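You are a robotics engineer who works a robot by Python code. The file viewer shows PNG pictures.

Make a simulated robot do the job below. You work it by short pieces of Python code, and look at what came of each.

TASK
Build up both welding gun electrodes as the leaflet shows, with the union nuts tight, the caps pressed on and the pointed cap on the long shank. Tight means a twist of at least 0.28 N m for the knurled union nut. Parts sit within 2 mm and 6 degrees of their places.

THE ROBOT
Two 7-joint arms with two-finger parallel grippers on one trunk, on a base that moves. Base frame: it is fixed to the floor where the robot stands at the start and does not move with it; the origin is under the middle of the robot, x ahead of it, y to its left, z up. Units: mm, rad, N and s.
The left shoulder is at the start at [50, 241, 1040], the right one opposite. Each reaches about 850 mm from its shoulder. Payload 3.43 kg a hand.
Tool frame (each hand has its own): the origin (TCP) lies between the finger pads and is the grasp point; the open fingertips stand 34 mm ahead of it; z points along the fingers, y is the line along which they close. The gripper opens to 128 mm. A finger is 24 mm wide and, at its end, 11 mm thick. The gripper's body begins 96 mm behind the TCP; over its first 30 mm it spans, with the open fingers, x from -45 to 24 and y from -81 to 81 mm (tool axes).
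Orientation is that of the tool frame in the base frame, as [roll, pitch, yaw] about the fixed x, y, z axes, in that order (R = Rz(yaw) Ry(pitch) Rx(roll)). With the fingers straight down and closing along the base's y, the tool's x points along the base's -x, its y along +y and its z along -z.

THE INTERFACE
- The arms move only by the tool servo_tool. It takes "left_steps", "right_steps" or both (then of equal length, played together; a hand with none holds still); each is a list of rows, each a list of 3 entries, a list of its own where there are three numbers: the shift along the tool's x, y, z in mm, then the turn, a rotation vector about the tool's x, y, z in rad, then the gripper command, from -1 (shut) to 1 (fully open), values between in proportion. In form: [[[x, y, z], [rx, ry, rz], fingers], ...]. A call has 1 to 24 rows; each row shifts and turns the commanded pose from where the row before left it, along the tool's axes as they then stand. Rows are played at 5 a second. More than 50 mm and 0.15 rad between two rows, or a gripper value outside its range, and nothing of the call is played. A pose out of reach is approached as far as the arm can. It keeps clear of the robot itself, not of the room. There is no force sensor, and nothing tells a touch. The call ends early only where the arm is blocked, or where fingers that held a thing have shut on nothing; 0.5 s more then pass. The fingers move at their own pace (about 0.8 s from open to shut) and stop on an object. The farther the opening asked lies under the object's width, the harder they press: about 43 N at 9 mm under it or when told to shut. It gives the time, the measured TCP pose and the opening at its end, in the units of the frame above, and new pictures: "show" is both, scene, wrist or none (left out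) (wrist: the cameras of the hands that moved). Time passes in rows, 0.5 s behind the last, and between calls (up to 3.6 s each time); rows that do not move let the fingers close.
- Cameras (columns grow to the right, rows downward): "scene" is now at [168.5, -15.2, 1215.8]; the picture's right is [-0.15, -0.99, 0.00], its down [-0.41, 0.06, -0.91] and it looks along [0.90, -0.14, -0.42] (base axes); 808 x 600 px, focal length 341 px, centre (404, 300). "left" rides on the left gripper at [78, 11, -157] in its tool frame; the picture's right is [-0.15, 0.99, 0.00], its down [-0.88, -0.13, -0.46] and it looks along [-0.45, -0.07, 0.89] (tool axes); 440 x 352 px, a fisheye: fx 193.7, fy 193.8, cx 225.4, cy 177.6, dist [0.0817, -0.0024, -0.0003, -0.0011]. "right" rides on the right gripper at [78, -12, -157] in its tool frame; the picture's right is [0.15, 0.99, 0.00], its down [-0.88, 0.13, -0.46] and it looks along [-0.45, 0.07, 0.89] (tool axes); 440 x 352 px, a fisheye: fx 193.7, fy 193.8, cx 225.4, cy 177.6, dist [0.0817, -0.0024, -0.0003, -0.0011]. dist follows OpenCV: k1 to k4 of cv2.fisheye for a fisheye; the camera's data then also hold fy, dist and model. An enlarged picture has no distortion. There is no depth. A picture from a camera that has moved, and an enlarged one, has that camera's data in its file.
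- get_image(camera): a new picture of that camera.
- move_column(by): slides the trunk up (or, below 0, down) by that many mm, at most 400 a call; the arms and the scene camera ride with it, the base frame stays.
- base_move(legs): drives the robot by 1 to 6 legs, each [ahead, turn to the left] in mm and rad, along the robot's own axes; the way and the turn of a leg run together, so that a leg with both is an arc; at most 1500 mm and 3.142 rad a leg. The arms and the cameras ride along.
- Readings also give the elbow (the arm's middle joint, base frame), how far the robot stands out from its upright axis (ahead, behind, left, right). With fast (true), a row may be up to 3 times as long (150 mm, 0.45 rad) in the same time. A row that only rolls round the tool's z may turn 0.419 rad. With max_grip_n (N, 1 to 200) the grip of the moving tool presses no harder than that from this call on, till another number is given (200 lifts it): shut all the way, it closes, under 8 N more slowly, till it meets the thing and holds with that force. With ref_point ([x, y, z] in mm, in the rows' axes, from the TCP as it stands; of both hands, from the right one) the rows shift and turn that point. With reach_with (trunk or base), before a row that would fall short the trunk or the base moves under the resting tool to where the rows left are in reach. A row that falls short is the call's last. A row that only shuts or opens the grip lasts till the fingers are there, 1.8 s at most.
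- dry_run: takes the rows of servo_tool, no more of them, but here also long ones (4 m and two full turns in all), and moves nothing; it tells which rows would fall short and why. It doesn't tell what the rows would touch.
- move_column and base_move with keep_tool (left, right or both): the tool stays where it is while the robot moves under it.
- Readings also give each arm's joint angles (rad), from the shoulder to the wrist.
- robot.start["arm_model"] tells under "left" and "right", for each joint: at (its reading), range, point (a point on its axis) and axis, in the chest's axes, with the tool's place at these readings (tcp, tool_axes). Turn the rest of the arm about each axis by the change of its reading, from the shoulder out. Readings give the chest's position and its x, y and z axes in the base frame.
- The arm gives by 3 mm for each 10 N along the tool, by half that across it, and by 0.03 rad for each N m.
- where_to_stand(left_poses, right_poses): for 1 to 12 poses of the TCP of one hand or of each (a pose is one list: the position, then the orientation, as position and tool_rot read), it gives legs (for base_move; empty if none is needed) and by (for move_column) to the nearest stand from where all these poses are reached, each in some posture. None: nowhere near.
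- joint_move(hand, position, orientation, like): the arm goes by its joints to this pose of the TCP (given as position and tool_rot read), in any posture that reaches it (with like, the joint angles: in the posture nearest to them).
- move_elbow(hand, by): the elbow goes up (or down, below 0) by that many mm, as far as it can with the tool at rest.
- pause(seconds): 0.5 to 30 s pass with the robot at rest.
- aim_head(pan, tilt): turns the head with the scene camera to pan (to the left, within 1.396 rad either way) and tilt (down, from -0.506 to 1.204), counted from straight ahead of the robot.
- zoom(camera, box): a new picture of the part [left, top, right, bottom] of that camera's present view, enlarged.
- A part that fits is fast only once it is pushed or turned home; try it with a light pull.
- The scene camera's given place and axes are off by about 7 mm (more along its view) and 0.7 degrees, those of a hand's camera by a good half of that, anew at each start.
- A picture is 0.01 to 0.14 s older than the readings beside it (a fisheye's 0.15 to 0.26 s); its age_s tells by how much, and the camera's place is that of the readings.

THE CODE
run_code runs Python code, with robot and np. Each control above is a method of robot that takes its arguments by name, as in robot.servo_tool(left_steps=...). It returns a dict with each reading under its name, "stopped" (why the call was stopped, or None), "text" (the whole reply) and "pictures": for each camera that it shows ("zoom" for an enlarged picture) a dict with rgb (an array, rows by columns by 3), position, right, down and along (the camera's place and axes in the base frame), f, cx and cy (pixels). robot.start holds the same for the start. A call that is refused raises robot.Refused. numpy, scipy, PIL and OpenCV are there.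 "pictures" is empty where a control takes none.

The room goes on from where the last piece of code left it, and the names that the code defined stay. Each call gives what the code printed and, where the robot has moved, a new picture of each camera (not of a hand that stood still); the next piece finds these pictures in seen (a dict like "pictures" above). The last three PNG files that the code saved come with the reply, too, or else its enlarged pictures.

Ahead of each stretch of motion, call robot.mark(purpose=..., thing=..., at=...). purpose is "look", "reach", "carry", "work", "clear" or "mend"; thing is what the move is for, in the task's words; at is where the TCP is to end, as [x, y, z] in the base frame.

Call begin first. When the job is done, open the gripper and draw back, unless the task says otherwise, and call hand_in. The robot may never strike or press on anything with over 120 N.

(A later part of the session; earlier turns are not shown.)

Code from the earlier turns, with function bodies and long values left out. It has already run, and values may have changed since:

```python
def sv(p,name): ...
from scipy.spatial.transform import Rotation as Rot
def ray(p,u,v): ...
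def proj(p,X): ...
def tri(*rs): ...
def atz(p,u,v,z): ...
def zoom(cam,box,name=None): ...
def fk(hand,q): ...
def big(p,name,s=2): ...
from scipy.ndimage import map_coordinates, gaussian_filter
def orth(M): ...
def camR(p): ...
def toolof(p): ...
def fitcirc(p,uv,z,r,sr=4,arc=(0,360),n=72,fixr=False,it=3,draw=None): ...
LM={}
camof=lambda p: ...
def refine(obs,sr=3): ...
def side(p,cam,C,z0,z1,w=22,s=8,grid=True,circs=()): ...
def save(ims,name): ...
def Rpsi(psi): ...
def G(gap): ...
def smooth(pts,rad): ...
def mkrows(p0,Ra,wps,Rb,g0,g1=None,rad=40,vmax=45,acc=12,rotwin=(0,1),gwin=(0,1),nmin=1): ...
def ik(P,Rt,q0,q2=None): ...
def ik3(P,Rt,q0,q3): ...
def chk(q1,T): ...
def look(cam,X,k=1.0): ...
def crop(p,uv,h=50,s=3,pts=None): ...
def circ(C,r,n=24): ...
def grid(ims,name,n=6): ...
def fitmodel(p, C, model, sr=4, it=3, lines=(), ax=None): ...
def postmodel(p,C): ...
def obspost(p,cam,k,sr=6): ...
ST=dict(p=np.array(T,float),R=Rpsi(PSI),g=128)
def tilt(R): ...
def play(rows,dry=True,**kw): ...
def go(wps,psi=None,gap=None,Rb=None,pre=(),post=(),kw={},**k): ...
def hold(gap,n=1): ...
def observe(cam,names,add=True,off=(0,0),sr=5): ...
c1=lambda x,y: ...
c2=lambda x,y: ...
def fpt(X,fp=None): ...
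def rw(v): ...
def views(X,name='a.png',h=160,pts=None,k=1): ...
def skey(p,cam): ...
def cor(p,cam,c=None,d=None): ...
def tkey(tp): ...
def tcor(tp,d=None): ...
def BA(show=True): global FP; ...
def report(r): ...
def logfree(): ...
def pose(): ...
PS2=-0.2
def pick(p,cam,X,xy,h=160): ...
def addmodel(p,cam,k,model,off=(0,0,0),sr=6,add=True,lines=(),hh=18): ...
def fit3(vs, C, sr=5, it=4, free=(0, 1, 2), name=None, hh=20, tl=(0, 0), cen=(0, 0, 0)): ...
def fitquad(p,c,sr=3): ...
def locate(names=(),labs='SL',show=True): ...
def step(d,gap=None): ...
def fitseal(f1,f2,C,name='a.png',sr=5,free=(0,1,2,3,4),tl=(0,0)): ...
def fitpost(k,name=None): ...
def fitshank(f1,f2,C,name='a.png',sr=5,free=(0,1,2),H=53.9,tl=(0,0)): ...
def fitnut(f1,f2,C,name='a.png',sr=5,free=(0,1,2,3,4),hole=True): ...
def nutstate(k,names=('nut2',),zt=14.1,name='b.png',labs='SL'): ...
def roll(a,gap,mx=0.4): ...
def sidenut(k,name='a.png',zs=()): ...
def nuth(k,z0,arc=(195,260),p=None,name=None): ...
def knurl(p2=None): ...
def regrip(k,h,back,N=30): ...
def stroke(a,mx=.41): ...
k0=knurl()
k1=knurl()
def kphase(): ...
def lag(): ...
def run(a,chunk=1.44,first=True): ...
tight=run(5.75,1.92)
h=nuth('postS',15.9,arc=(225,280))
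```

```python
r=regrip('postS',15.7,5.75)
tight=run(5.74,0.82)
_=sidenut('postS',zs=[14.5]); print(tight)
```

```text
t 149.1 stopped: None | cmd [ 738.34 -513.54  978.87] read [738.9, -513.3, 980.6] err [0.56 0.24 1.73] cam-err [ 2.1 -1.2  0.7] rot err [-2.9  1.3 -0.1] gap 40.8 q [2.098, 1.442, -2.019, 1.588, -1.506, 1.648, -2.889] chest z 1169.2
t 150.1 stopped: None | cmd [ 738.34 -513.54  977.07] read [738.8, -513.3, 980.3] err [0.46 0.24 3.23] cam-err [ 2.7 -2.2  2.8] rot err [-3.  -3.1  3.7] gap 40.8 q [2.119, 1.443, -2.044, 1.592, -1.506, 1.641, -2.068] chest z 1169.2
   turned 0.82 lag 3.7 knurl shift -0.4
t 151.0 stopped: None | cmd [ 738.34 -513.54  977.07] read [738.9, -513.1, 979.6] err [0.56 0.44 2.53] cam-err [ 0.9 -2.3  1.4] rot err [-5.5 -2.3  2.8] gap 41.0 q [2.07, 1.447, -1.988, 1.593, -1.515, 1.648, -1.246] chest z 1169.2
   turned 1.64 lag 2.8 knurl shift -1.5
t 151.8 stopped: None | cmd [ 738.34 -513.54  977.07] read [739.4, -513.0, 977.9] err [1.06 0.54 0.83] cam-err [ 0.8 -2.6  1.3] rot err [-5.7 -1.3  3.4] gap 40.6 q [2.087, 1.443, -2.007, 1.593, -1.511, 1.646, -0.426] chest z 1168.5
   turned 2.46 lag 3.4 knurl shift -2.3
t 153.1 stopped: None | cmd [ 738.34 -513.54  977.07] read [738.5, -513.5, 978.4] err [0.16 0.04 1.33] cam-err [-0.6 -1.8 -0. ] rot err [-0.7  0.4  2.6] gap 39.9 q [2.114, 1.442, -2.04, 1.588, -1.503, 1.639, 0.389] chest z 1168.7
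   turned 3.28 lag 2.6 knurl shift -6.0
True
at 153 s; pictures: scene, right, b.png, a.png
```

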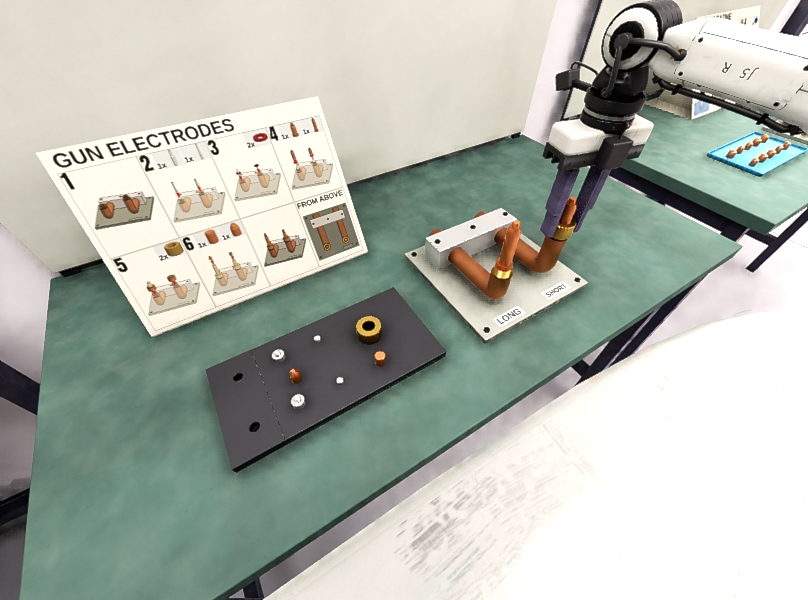

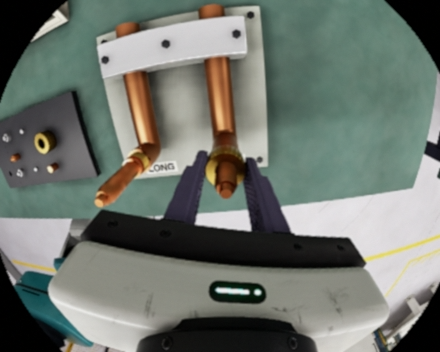

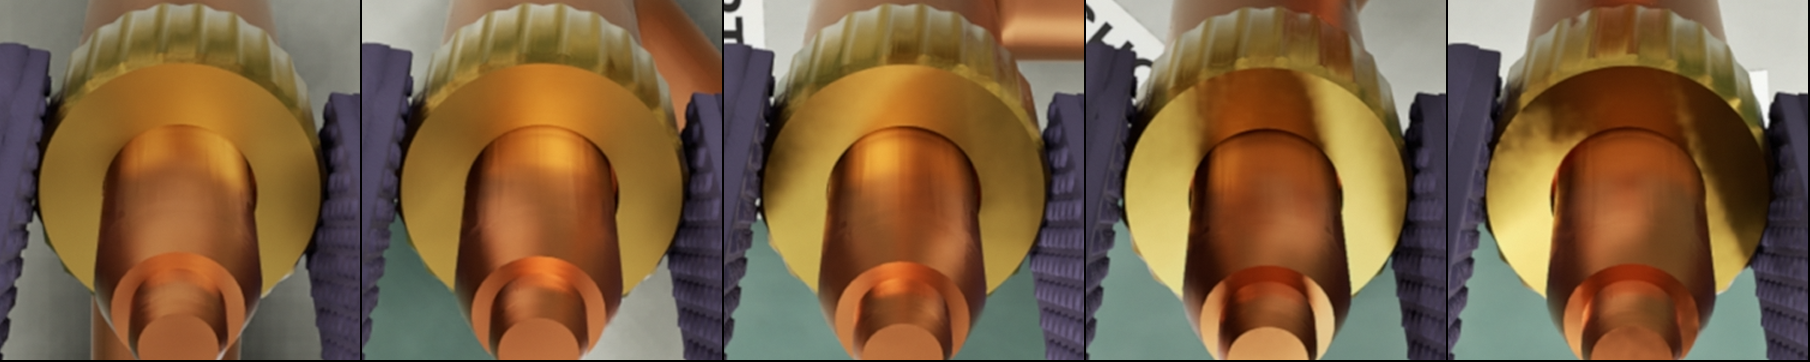

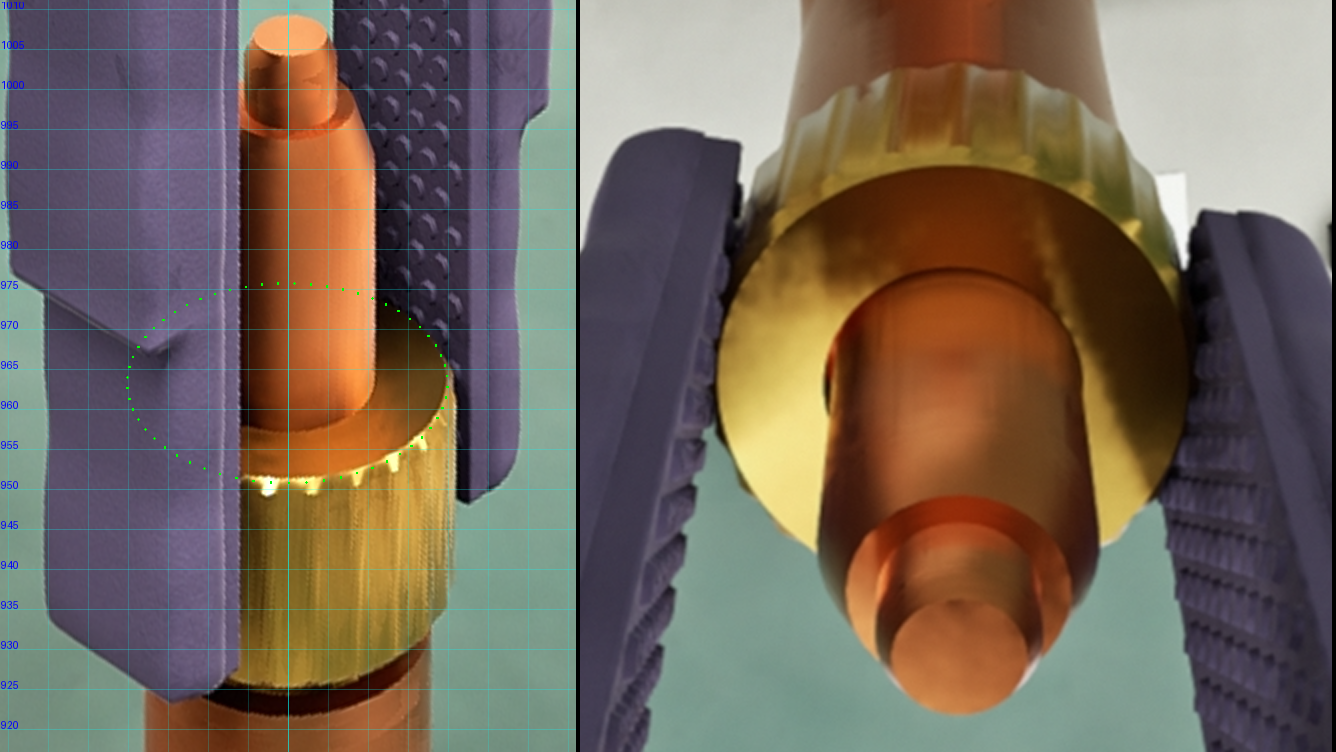

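```python
def strip(k,h):
    p=look('scene',LM[k]+[0,0,20]); return side(p,'scene',LM[k],LM[k][2]+h-25,LM[k][2]+h+3,w=24,s=12)
ims=[strip('postS',15)]; print(nuth('postS',15,arc=(170,260)))
t,R=locate([],labs='',show=False) if False else pose()
for i,a in enumerate((0.0,0.02,0.02,0.03)):
    r=play([[[0,0,0],[0,0,a],-1]],dry=False,max_grip_n=200); print('   lag',round(lag(),1),r['right_tool_rot'],'knurl',round(kphase()[0],1)); ims.append(strip('postS',15))
grid(ims,'a.png',3)
```

```text
fit [ 739.24 -514.54  964.33] tilt mrad [0. 0.] +- [0.16] med px 0.31 used 1.0
15.155000872217443
t 153.4 stopped: None | cmd [ 738.34 -513.54  977.07] read [738.5, -513.5, 978.4] err [0.16 0.04 1.33] cam-err [-0.6 -1.8 -0. ] rot err [-0.7  0.4  2.6] gap 39.9 q [2.114, 1.443, -2.04, 1.588, -1.504, 1.641, 0.387] chest z 1168.7
   lag 2.6 [-3.142, -0.001, -0.106] knurl -6.7
t 153.8 stopped: None | cmd [ 738.34 -513.54  977.07] read [738.5, -513.5, 978.4] err [0.16 0.04 1.33] cam-err [-0.6 -1.8 -0. ] rot err [-0.7  0.4 21.8] gap 39.9 q [2.112, 1.443, -2.039, 1.588, -1.504, 1.641, 0.389] chest z 1168.7
   lag 21.8 [-3.142, -0.001, -0.106] knurl -6.7
t 154.4 stopped: None | cmd [ 738.34 -513.54  977.07] read [738.6, -513.5, 978.4] err [0.26 0.04 1.33] cam-err [-0.8 -1.8  0.1] rot err [-2.  -1.8 27.1] gap 39.9 q [2.11, 1.443, -2.037, 1.592, -1.506, 1.641, 0.407] chest z 1168.7
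   lag 27.1 [3.14, -0.002, -0.12] knurl -7.2
t 154.8 stopped: None | cmd [ 738.34 -513.54  977.07] read [738.5, -513.5, 978.4] err [0.16 0.04 1.33] cam-err [ 0.2 -2.2  1.2] rot err [-3.9 -1.9 34.8] gap 39.9 q [2.11, 1.447, -2.033, 1.593, -1.508, 1.641, 0.429] chest z 1168.6
   lag 34.8 [3.139, -0.002, -0.144] knurl -7.4
at 155 s; pictures: scene, a.png
```

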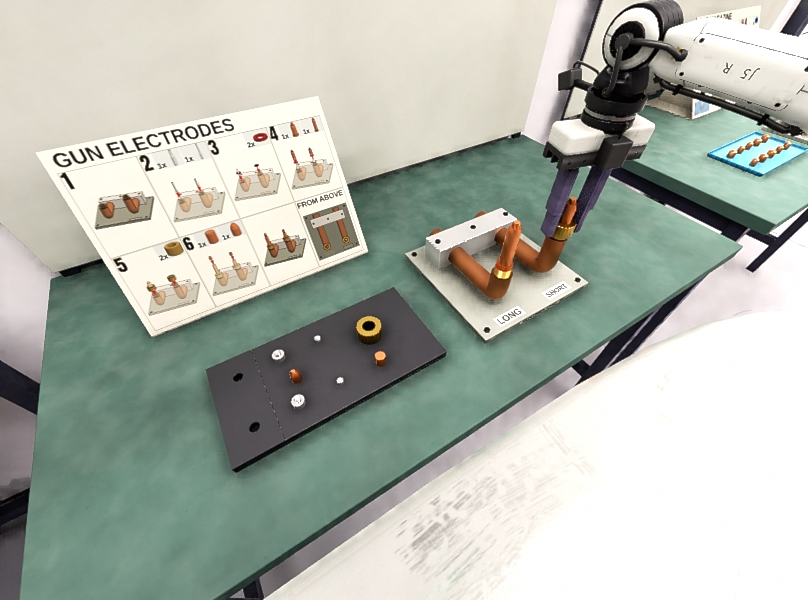

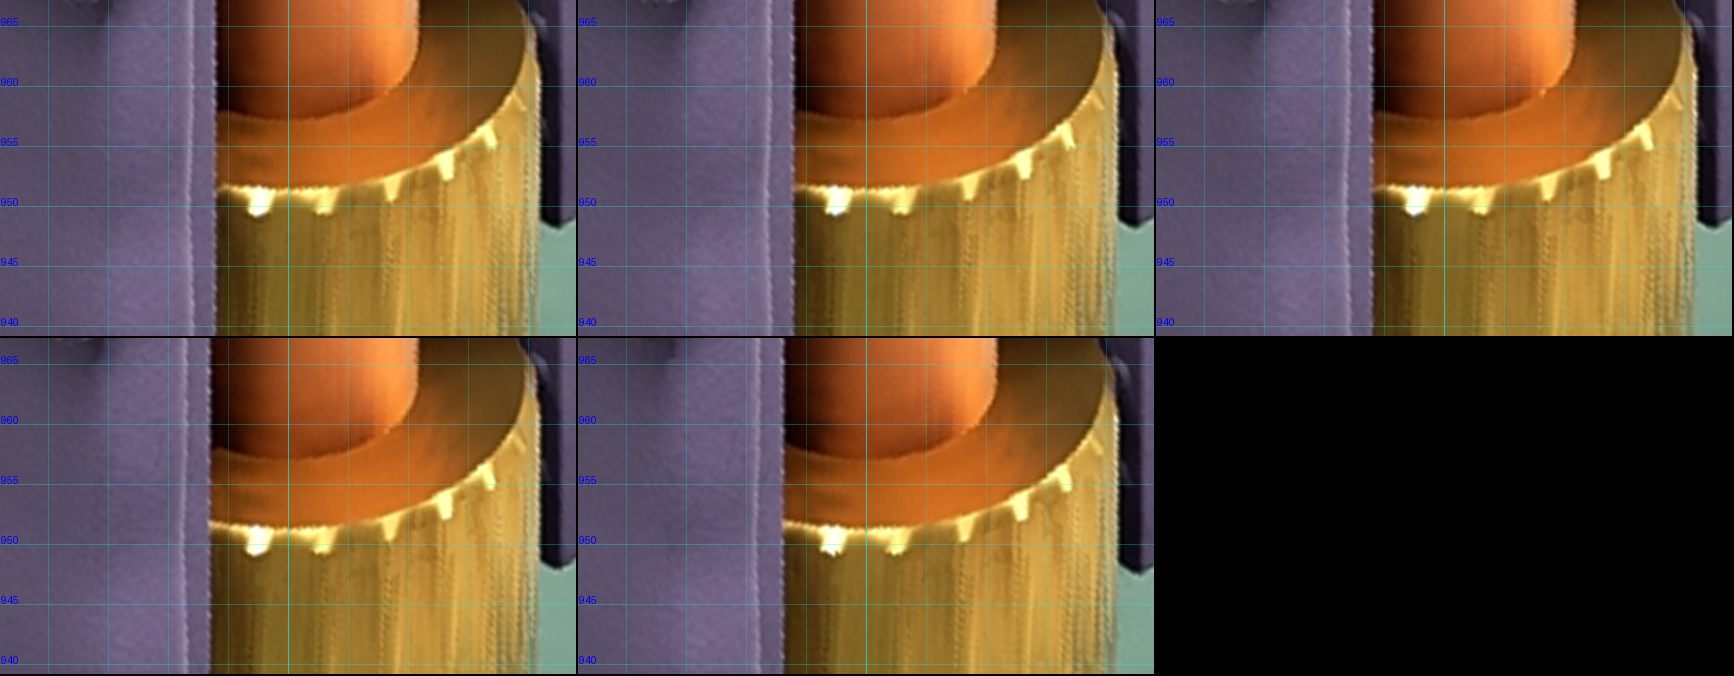

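```python
r=robot.pause(seconds=0.5); report(r); print('lag',lag(), 'torque ~',lag()/30,'knurl',kphase()[0]); ims.append(strip('postS',15)); grid(ims,'a.png',3)
```

```text
t 155.3 stopped: None | cmd [ 738.34 -513.54  977.07] read [738.5, -513.5, 978.4] err [0.16 0.04 1.33] cam-err [-0.5 -2.3  0.4] rot err [-1.5 -1.6 29. ] gap 40.0 q [2.11, 1.447, -2.033, 1.593, -1.508, 1.641, 0.435] chest z 1168.7
lag 28.984986336562887 torque ~ 0.9661662112187629 knurl 7.219264444440456
at 155 s; pictures: scene, a.png
```

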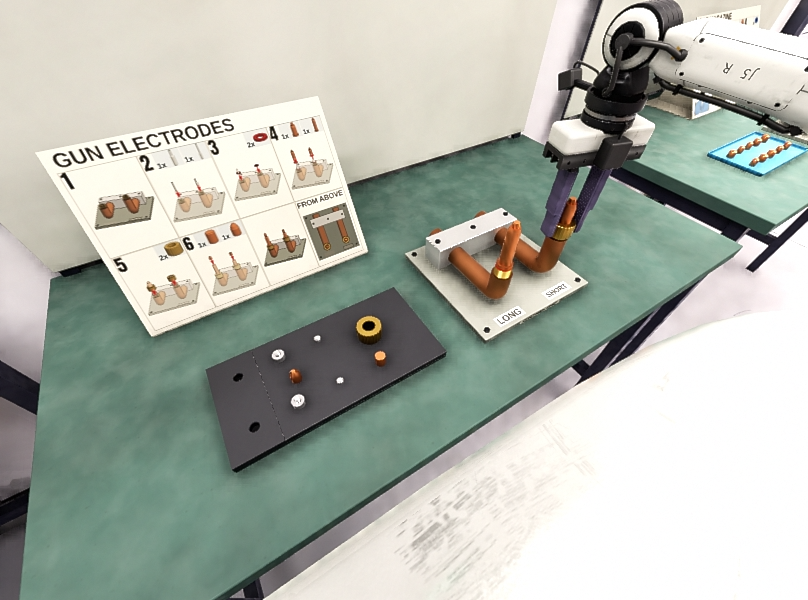

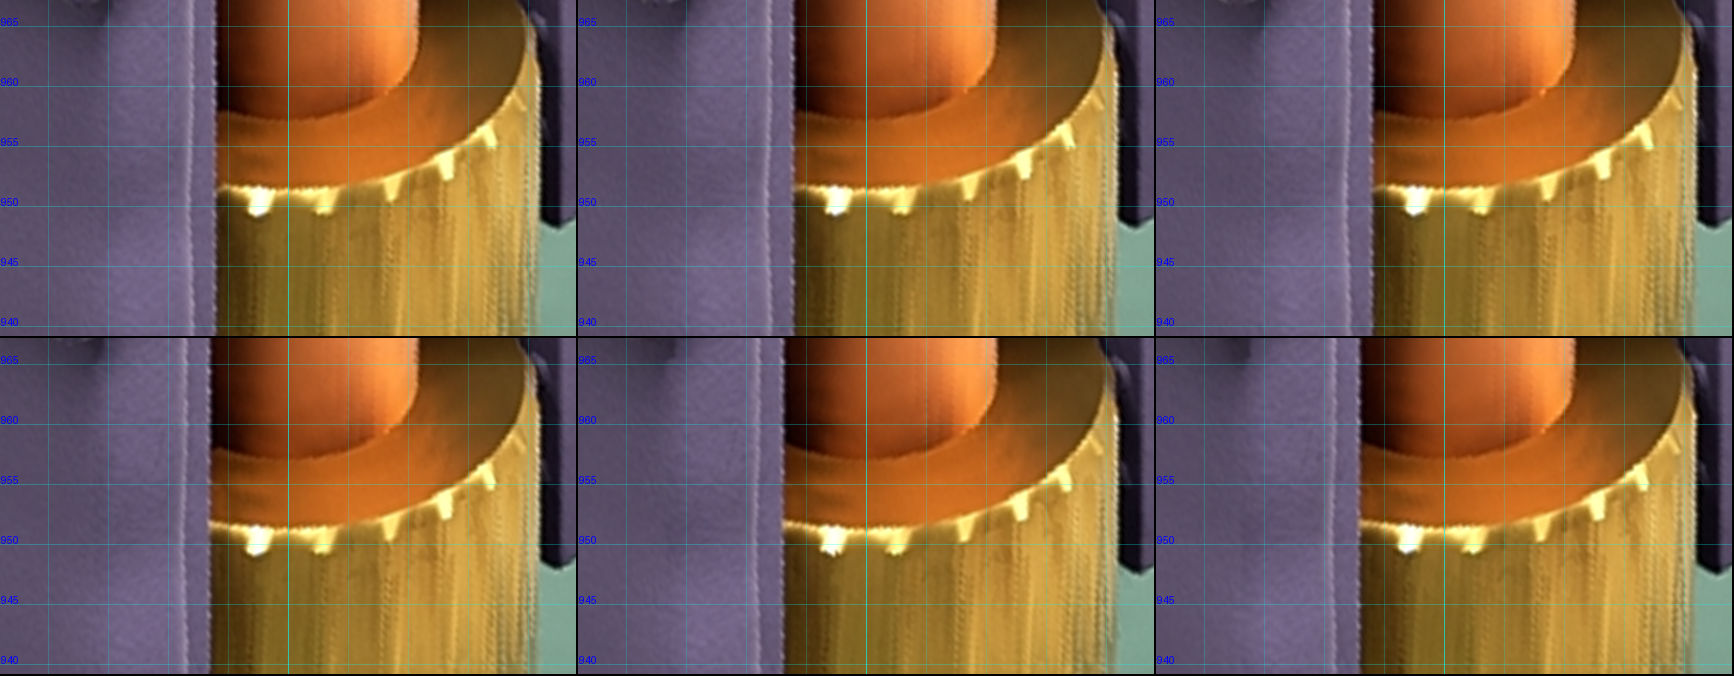

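```python
robot.mark(purpose='clear',thing='union nut',at=(ST['p']+[0,0,80]).tolist())
r=play([[[0,0,-1],[0,0,-.02],G(55)]]+hold(55,1),dry=False)
tgt=np.r_[LM['nut2'][:2]-[0.4,0.2],873.5]; p=ST['p']
robot.mark(purpose='reach',thing='second union nut',at=tgt.tolist())
r=go([[p[0],p[1],1105],[tgt[0],tgt[1],1020],tgt],psi=-1.15,rad=[50,100],rotwin=(0.0,0.97),acc=16,post=hold(55,2))
t,R=locate(['nut2','capP','capF'],labs='')
print('part in tool',R.T@(LM['nut2']-t),'world',LM['nut2']-t)
f1,f2=views(t+R@[0,0,26],pts=[t+R@fpt([1,s,55]) for s in (1,-1)]+list(circ(LM['nut2'],20))+list(circ(LM['nut2'],10.9)),h=180)
print(nuth('postS',15,arc=(100,260)))
save([strip('postS',15)],'b.png')
```

```text
t 156.0 stopped: None | cmd [ 738.34 -513.54  978.07] read [738.8, -512.8, 978.5] err [0.46 0.74 0.43] cam-err [-2.  -0.6  0.9] rot err [-2.3 -1.2 -0.4] gap 54.8 q [2.112, 1.449, -2.032, 1.597, -1.508, 1.644, 0.445] chest z 1168.7
t 160.1 stopped: None | cmd [ 735.74 -159.85  873.5 ] read [736.5, -160.2, 874.1] err [ 0.76 -0.35  0.6 ] cam-err [ 0.7 -1.5  0.5] rot err [-2.3  2.8  5.3] gap 54.8 q [1.738, 0.665, -1.979, 1.785, -1.499, 1.25, -0.764] chest z 1168.5
located [ 736.64 -159.68  873.84] true-cmd [0.91 0.17 0.34] n 6 rms 0.56 tilt [-2.8 -2.3]
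part in tool [ 0.25  -0.398 14.128] world [ -0.506   0.031 -14.127]
fit [ 739.24 -514.54  964.18] tilt mrad [0. 0.] +- [0.13] med px 0.2 used 0.97
15.013682203020267
at 160 s; pictures: scene, right, a.png, b.png
```

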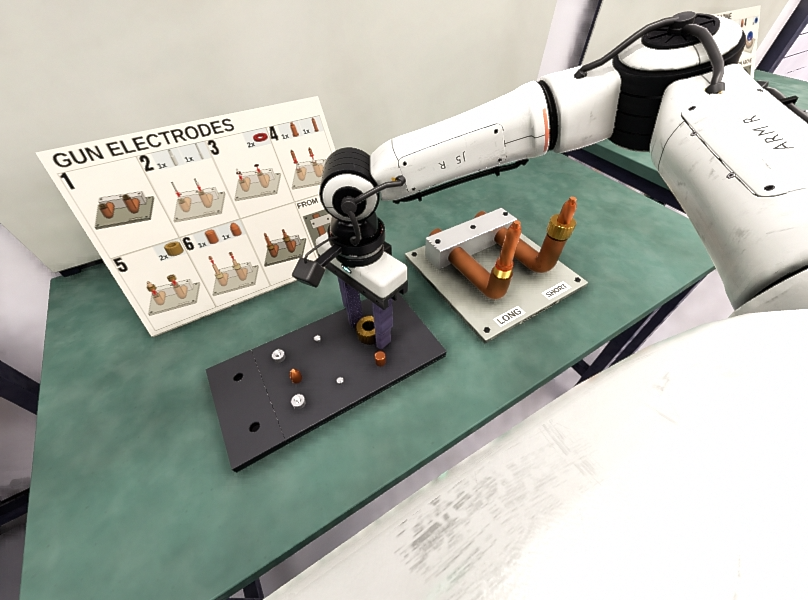

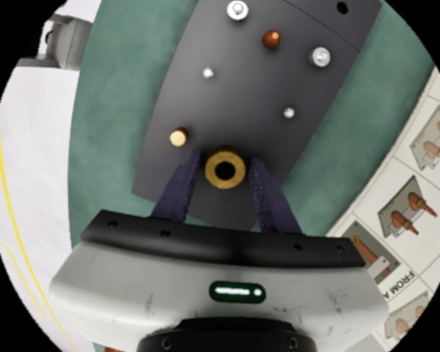

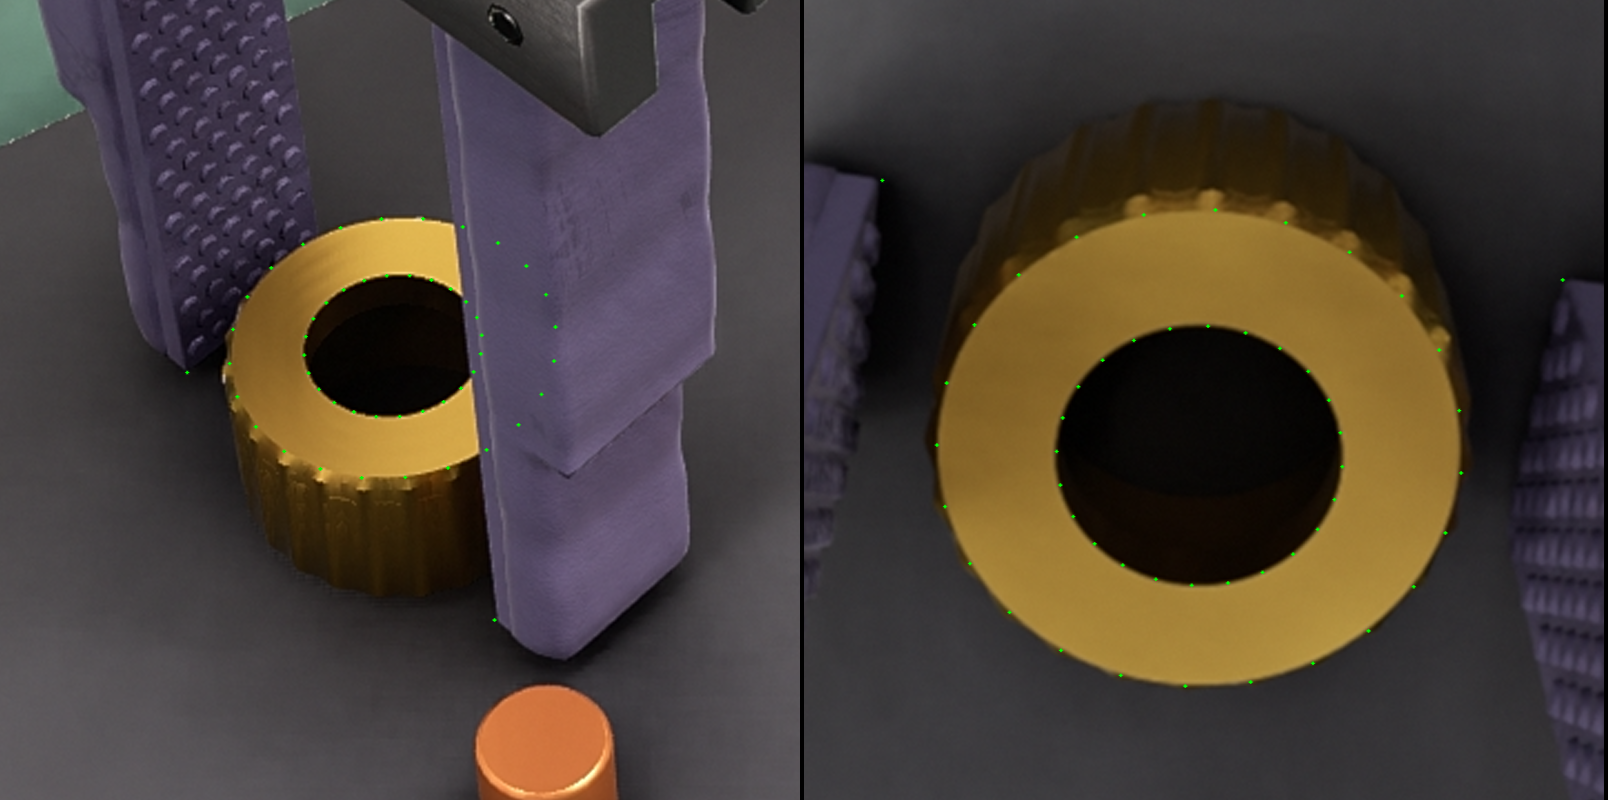

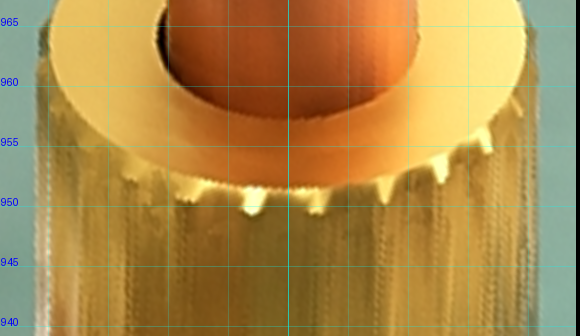

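```python
r=play(hold(0,1),dry=False,max_grip_n=30)
assert 37<r['right_finger_gap']<44
tgt=np.r_[LM['postL'][:2]+[-.4,.6],1022]; p=ST['p']
robot.mark(purpose='carry',thing='second union nut',at=(LM['postL']+[0,0,36]).tolist())
r=go([[p[0],p[1],1060],[tgt[0],tgt[1],1098],tgt],psi=PS2,rad=[140,35],rotwin=(0.1,0.82),acc=9,post=hold(0,2))
t,R=locate(['capF']); 
f1,f2=views(t+R@[0,0,30],name='b.png',pts=list(circ(LM['postL']+[0,0,87.8],4.65)),h=200)
x=fitnut(f1,f2,t+R@[.2,0,14.1],name=None)
print('in tool',R.T@(x[:3]-t),'d',LM['postL']-x[:3])
y=fit3([(f1,'scene',[(0,4.65,0,355)],[]),(f2,'right',[(0,4.65,0,355)],[])],LM['postL']+[0,0.4,87.8],sr=4); print('tip-nut',y[:3]-x[:3])
```

```text
t 161.8 stopped: None | cmd [ 735.74 -159.85  873.5 ] read [736.4, -160.2, 873.9] err [ 0.66 -0.35  0.4 ] cam-err [ 0.6 -1.5  0.3] rot err [-1.6  2.1  5.2] gap 40.1 q [1.738, 0.665, -1.981, 1.785, -1.501, 1.248, -0.764] chest z 1168.5
t 165.3 stopped: None | cmd [ 721.09 -395.28 1022.  ] read [720.6, -396.2, 1021.4] err [-0.49 -0.92 -0.6 ] cam-err [1.1 0.3 0.7] rot err [-3.9  2.2  1.7] gap 40.1 q [2.019, 1.319, -1.812, 1.845, -1.414, 1.731, -2.267] chest z 1169.3
located [ 721.48 -395.06 1021.89] true-cmd [ 0.39  0.21 -0.11] n 8 rms 0.27 tilt [-2.2 -3.9]
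fit [ 721.26 -395.06 1008.02] tilt mrad [-1. -2.] +- [0.1  0.05 0.18 0.01 0.01] med px 0.41 used 0.98
in tool [ 0.198  0.023 13.873] d [  0.229  -0.823 -89.119]
fit [ 720.95 -395.02 1006.86] tilt mrad [0. 0.] +- [0.08 0.05 0.11] med px 0.3 used 1.0
tip-nut [-0.309  0.038 -1.159]
at 165 s; pictures: scene, right, b.png
```

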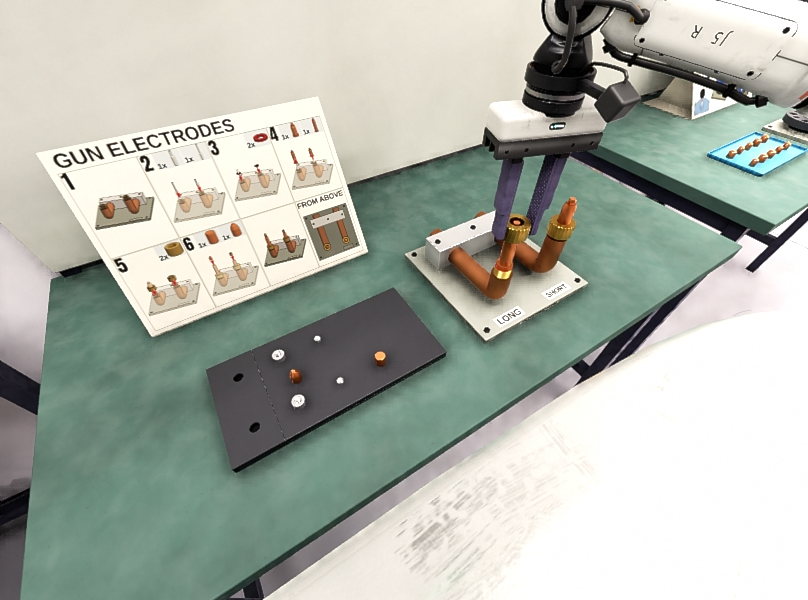

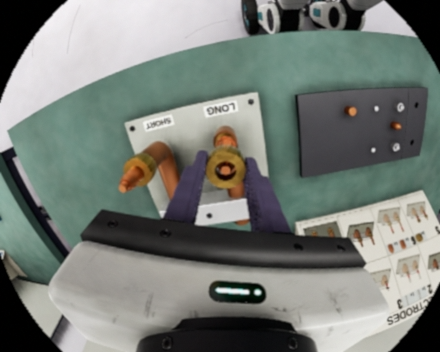

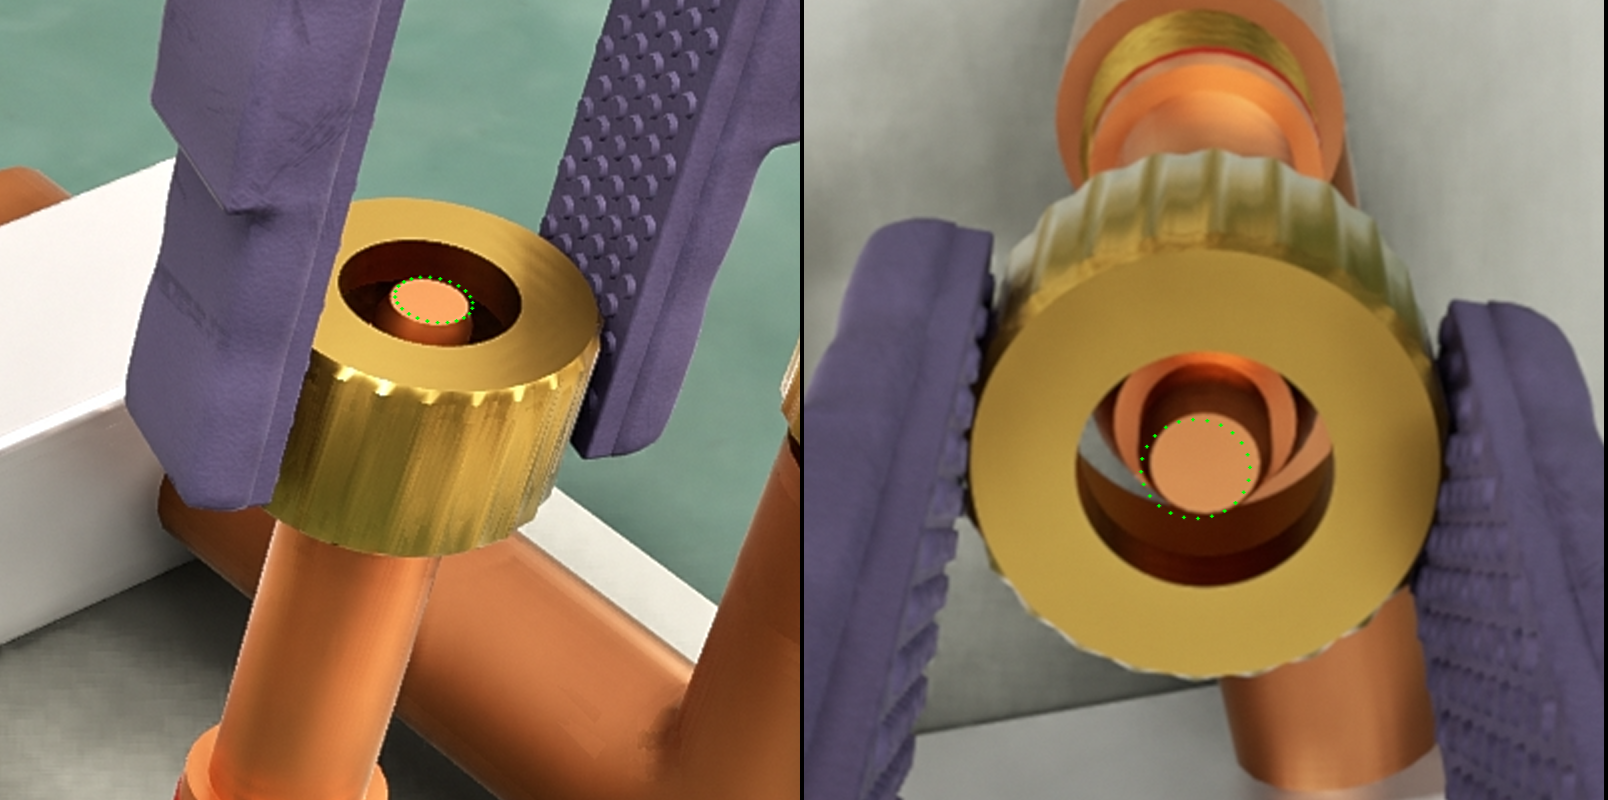

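```python
r=go([ST['p']+[0,-.2,-53]],vmax=8,acc=4,post=hold(0,2))
d=nutstate('postL',names=('capF',))
```

```text
t 167.6 stopped: None | cmd [ 721.09 -395.48  969.  ] read [720.7, -395.0, 969.3] err [-0.39  0.48  0.3 ] cam-err [-1.   0.3  0.9] rot err [-4.3  4.   2.6] gap 40.1 q [1.911, 1.346, -1.85, 1.88, -1.484, 1.604, -2.267] chest z 1169.3
located [ 721.33 -395.6   968.54] true-cmd [ 0.24 -0.13 -0.46] n 8 rms 0.42 tilt [-4.  -4.3]
fit [ 721.02 -395.58  954.82] tilt mrad [14.  7.] +- [0.14 0.07 0.29 0.01 0.01] med px 0.31 used 0.84
in tool [ 0.27  0.03 13.72] nut top rel post [-0.47  0.3  35.92]
at 168 s; pictures: scene, right, b.png
```

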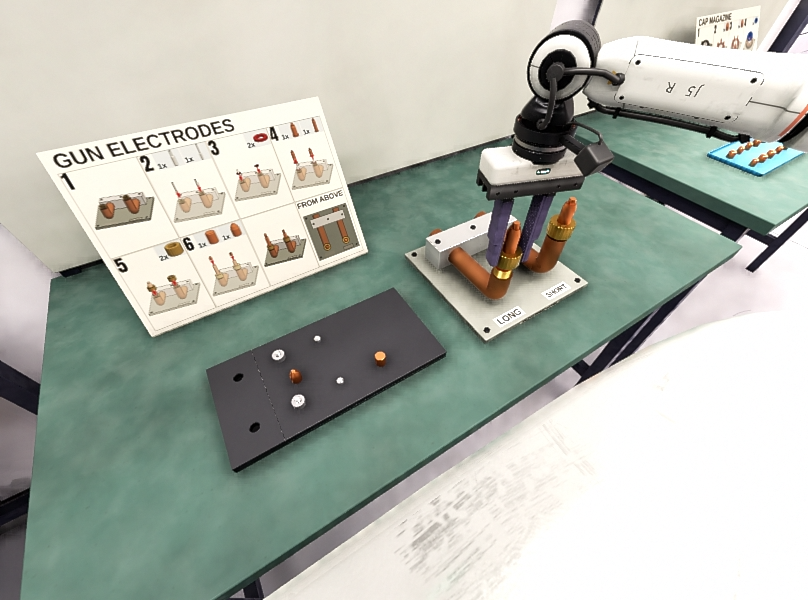

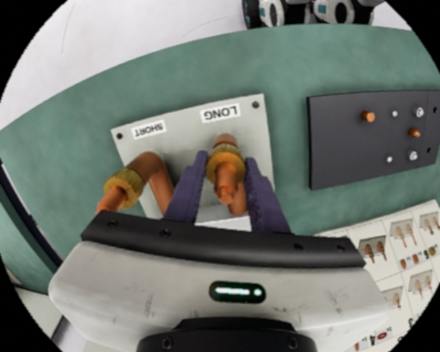

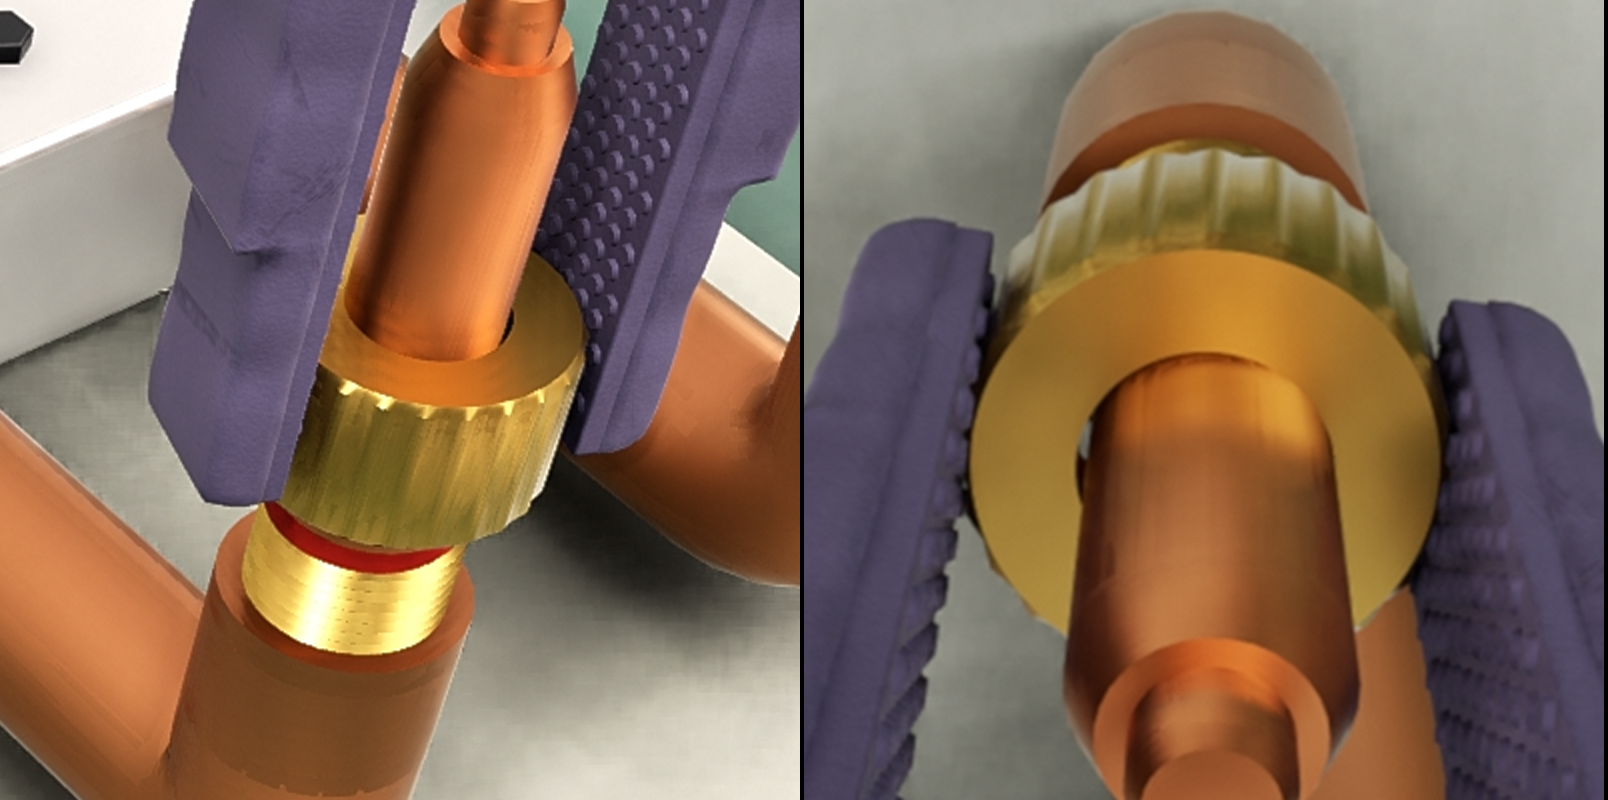

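```python
p=ST['p']+[.45,-.2,0]
r=go([p-[0,0,.7],p-[0,0,16]],rad=.5,vmax=3.5,acc=2.5,post=hold(0,2))
d=nutstate('postL',names=('capF',)); print(nuth('postL',23))
print(robot.dry_run(right_steps=roll(5.13,0))['text'])
```

```text
t 169.3 stopped: None | cmd [ 721.54 -395.68  953.  ] read [722.5, -396.0, 955.8] err [ 0.96 -0.32  2.8 ] cam-err [0.5 1.6 3. ] rot err [-2.2  1.4  1.6] gap 40.1 q [1.881, 1.349, -1.859, 1.881, -1.501, 1.569, -2.269] chest z 1169.4
located [ 721.58 -395.93  956.09] true-cmd [ 0.04 -0.25  3.09] n 8 rms 0.38 tilt [-1.4 -2.3]
fit [ 721.48 -395.89  941.86] tilt mrad [7. 1.] +- [0.14 0.07 0.28 0.01 0.01] med px 0.2 used 0.9
in tool [ 0.1   0.05 14.23] nut top rel post [-0.01 -0.01 22.96]
fit [ 721.49 -395.88  942.3 ] tilt mrad [0. 0.] +- [0.23] med px 0.19 used 1.0
23.39680283672874
every row is in reach
at 169 s; pictures: scene, right, b.png
```

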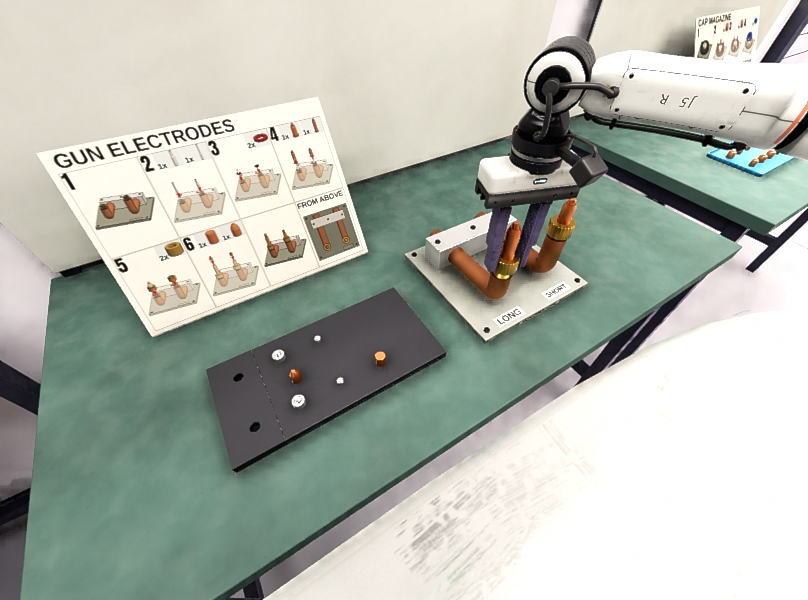

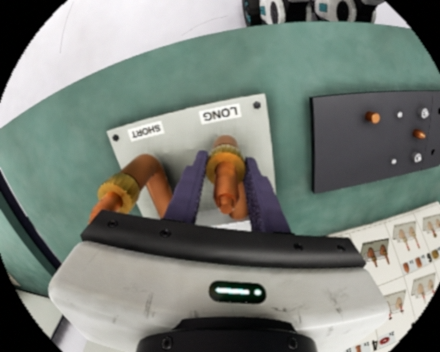

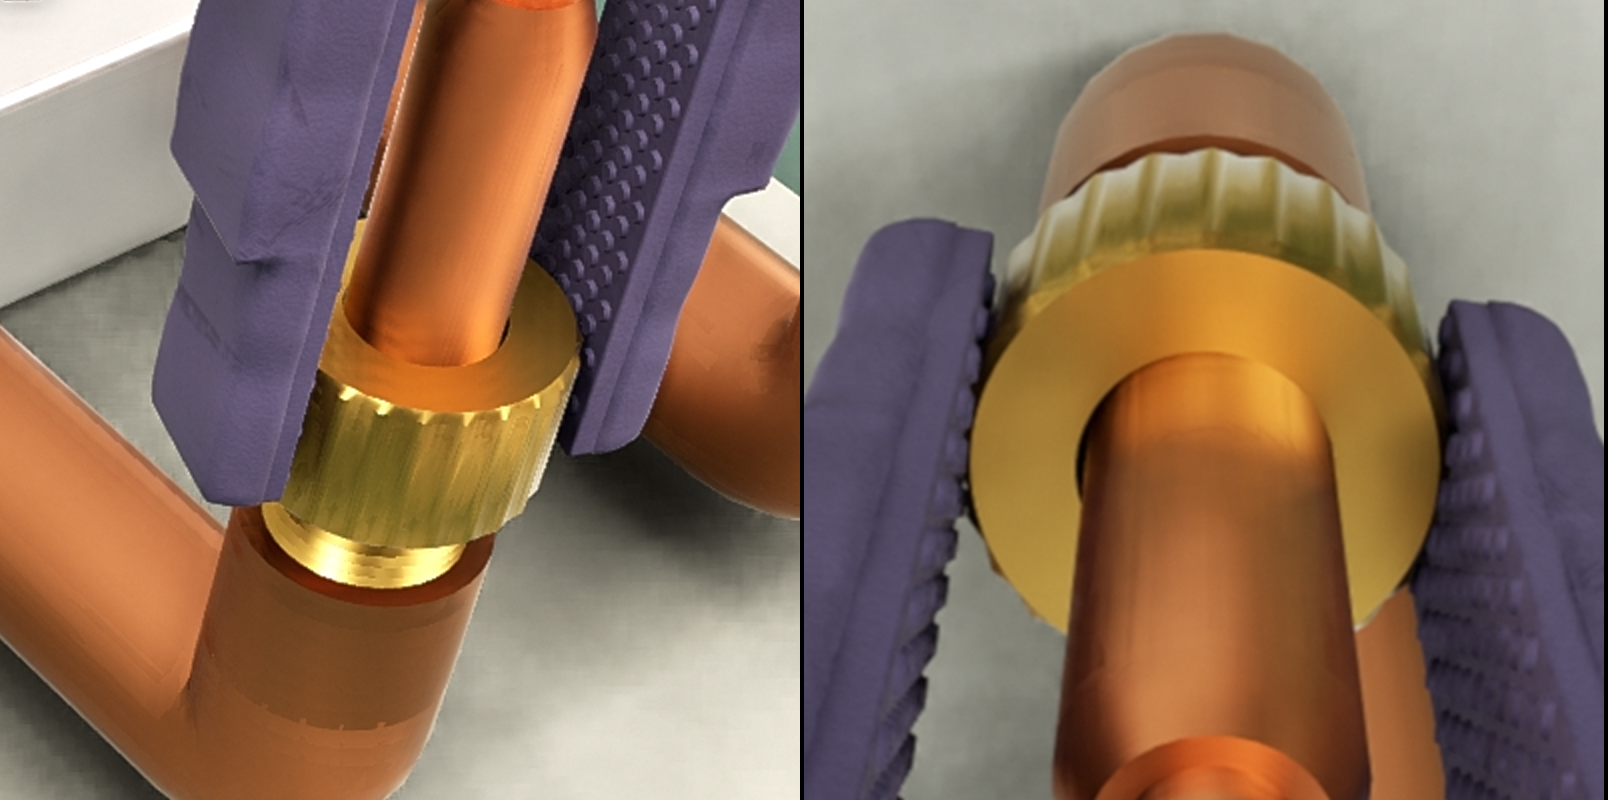

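```python
robot.mark(purpose='work',thing='second union nut',at=(LM['postL']+[0,0,29]).tolist())
r=play(step([0,0,-1])+roll(5.13,0)+hold(0,1),dry=False)
_=sidenut('postL',zs=[21.7]); h=nuth('postL',21.7,arc=(215,280)); print(h)
```

```text
t 172.6 stopped: None | cmd [ 721.54 -395.68  952.  ] read [721.5, -396.0, 954.6] err [-0.04 -0.32  2.6 ] cam-err [0.1 0.9 2.1] rot err [ 0.6 -1.9  0.2] gap 40.1 q [1.993, 1.344, -1.988, 1.887, -1.485, 1.536, 2.862] chest z 1168.5
fit [ 721.49 -395.88  941.49] tilt mrad [0. 0.] +- [0.66] med px 0.53 used 0.79
22.584519336200742
at 173 s; pictures: scene, right, a.png
```

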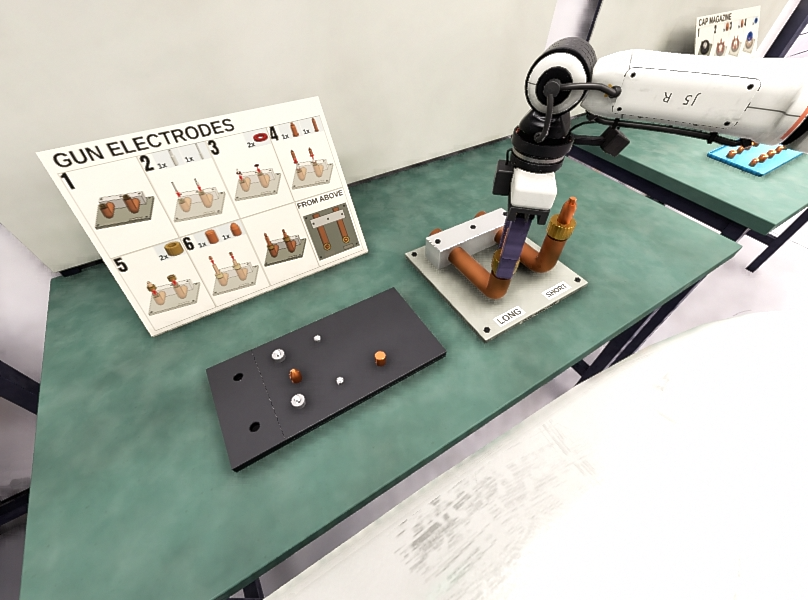

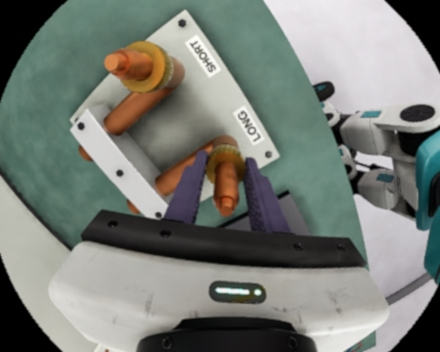

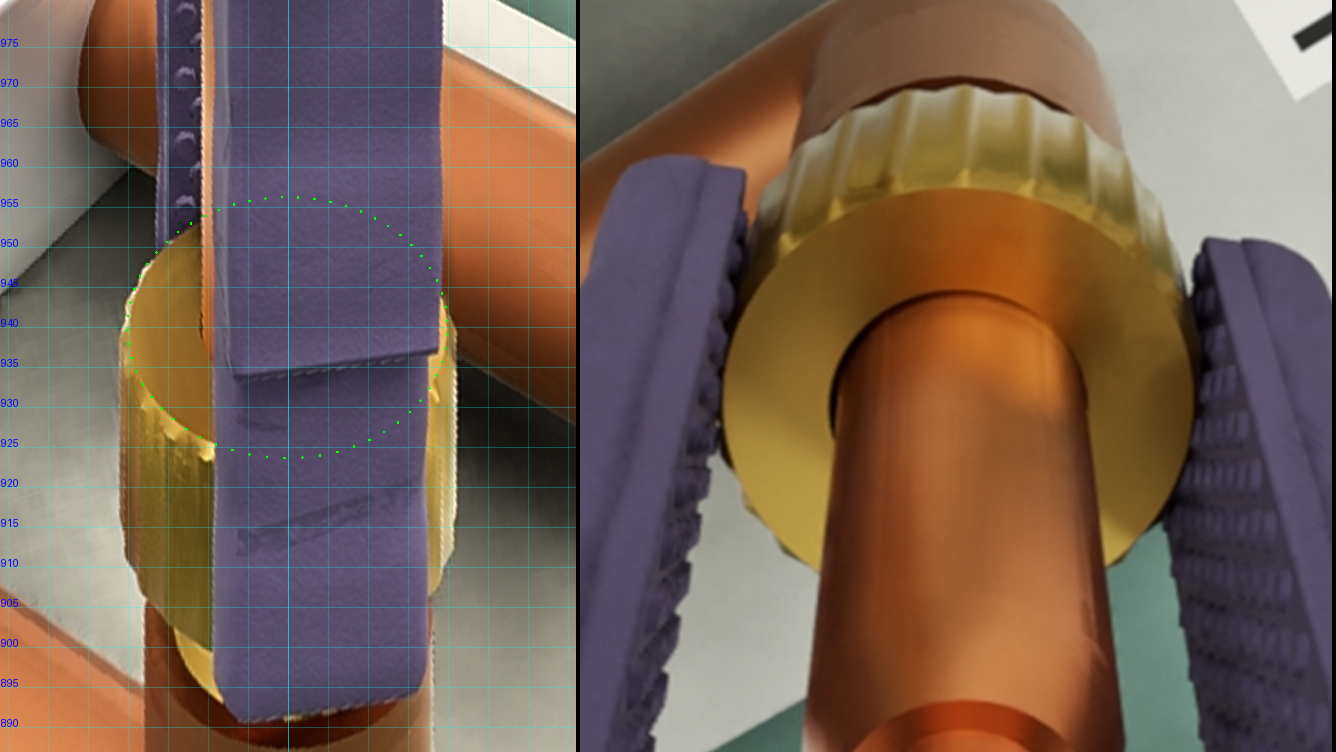

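```python
h=nuth('postL',21.6,arc=(105,148)); print('h',h); assert 21.0<h<22.2
for i in range(3):
    r=regrip('postL',h,5.75); ph0=kphase()[0]
    r=stroke(5.75); h1=nuth('postL',h-1.8,arc=(105,148)); print('   h',round(h1,2),'lag',round(lag(),1),'knurl shift',round((kphase()[0]-ph0+7.5)%15-7.5,1))
    ok=1.4<h-h1<2.3; h=h1
    if not ok: break
_=sidenut('postL',zs=[h])
```

```text
fit [ 721.49 -395.88  940.57] tilt mrad [0. 0.] +- [0.26] med px 0.1 used 1.0
h 21.66826406669793
t 177.8 stopped: None | cmd [ 721.54 -395.68  954.57] read [721.8, -396.2, 954.6] err [ 0.26 -0.52  0.03] cam-err [ 0.3 -0.4  0. ] rot err [ 0.5  3.6 -1.6] gap 40.1 q [1.904, 1.349, -1.883, 1.881, -1.496, 1.562, -2.89] chest z 1168.6
t 181.3 stopped: None | cmd [ 721.54 -395.68  952.77] read [721.5, -394.3, 953.2] err [-0.04  1.38  0.43] cam-err [0.3 2.4 0.3] rot err [ 3.1  2.4 -3.7] gap 40.1 q [1.932, 1.346, -1.925, 1.883, -1.492, 1.548, 2.864] chest z 1169.0
fit [ 721.49 -395.88  938.77] tilt mrad [0. 0.] +- [0.26] med px 0.01 used 0.89
   h 19.87 lag -3.7 knurl shift 0.2
t 186.7 stopped: None | cmd [ 721.54 -395.68  952.77] read [721.4, -394.4, 953.3] err [-0.14  1.28  0.53] cam-err [0.  0.4 1.6] rot err [4.4 4.  0.3] gap 40.1 q [1.876, 1.353, -1.857, 1.881, -1.499, 1.56, -2.892] chest z 1170.3
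t 190.3 stopped: None | cmd [ 721.54 -395.68  950.97] read [722.3, -393.7, 951.5] err [0.76 1.98 0.53] cam-err [0.7 0.5 1.5] rot err [1.5 3.1 1.5] gap 40.1 q [1.934, 1.346, -1.932, 1.883, -1.494, 1.543, 2.859] chest z 1170.6
fit [ 721.49 -395.88  936.97] tilt mrad [0. 0.] +- [0.27] med px 0.11 used 1.0
   h 18.07 lag 1.5 knurl shift 0.3
t 195.9 stopped: None | cmd [ 721.54 -395.68  950.97] read [721.7, -394.1, 950.0] err [ 0.16  1.58 -0.97] cam-err [ 0.7  0.7 -0. ] rot err [-1.4  1.4 -1. ] gap 40.1 q [1.869, 1.351, -1.857, 1.885, -1.508, 1.557, -2.885] chest z 1170.2
t 199.3 stopped: None | cmd [ 721.54 -395.68  949.17] read [721.1, -396.0, 949.2] err [-0.44 -0.32  0.03] cam-err [0.5 1.9 0.4] rot err [ 1.9 -2.6 -0.5] gap 40.1 q [1.957, 1.347, -1.963, 1.888, -1.496, 1.527, 2.862] chest z 1170.1
fit [ 721.49 -395.88  935.1 ] tilt mrad [0. 0.] +- [0.27] med px 0.11 used 1.0
   h 16.2 lag -0.5 knurl shift 0.4
at 199 s; pictures: scene, right, a.png
```

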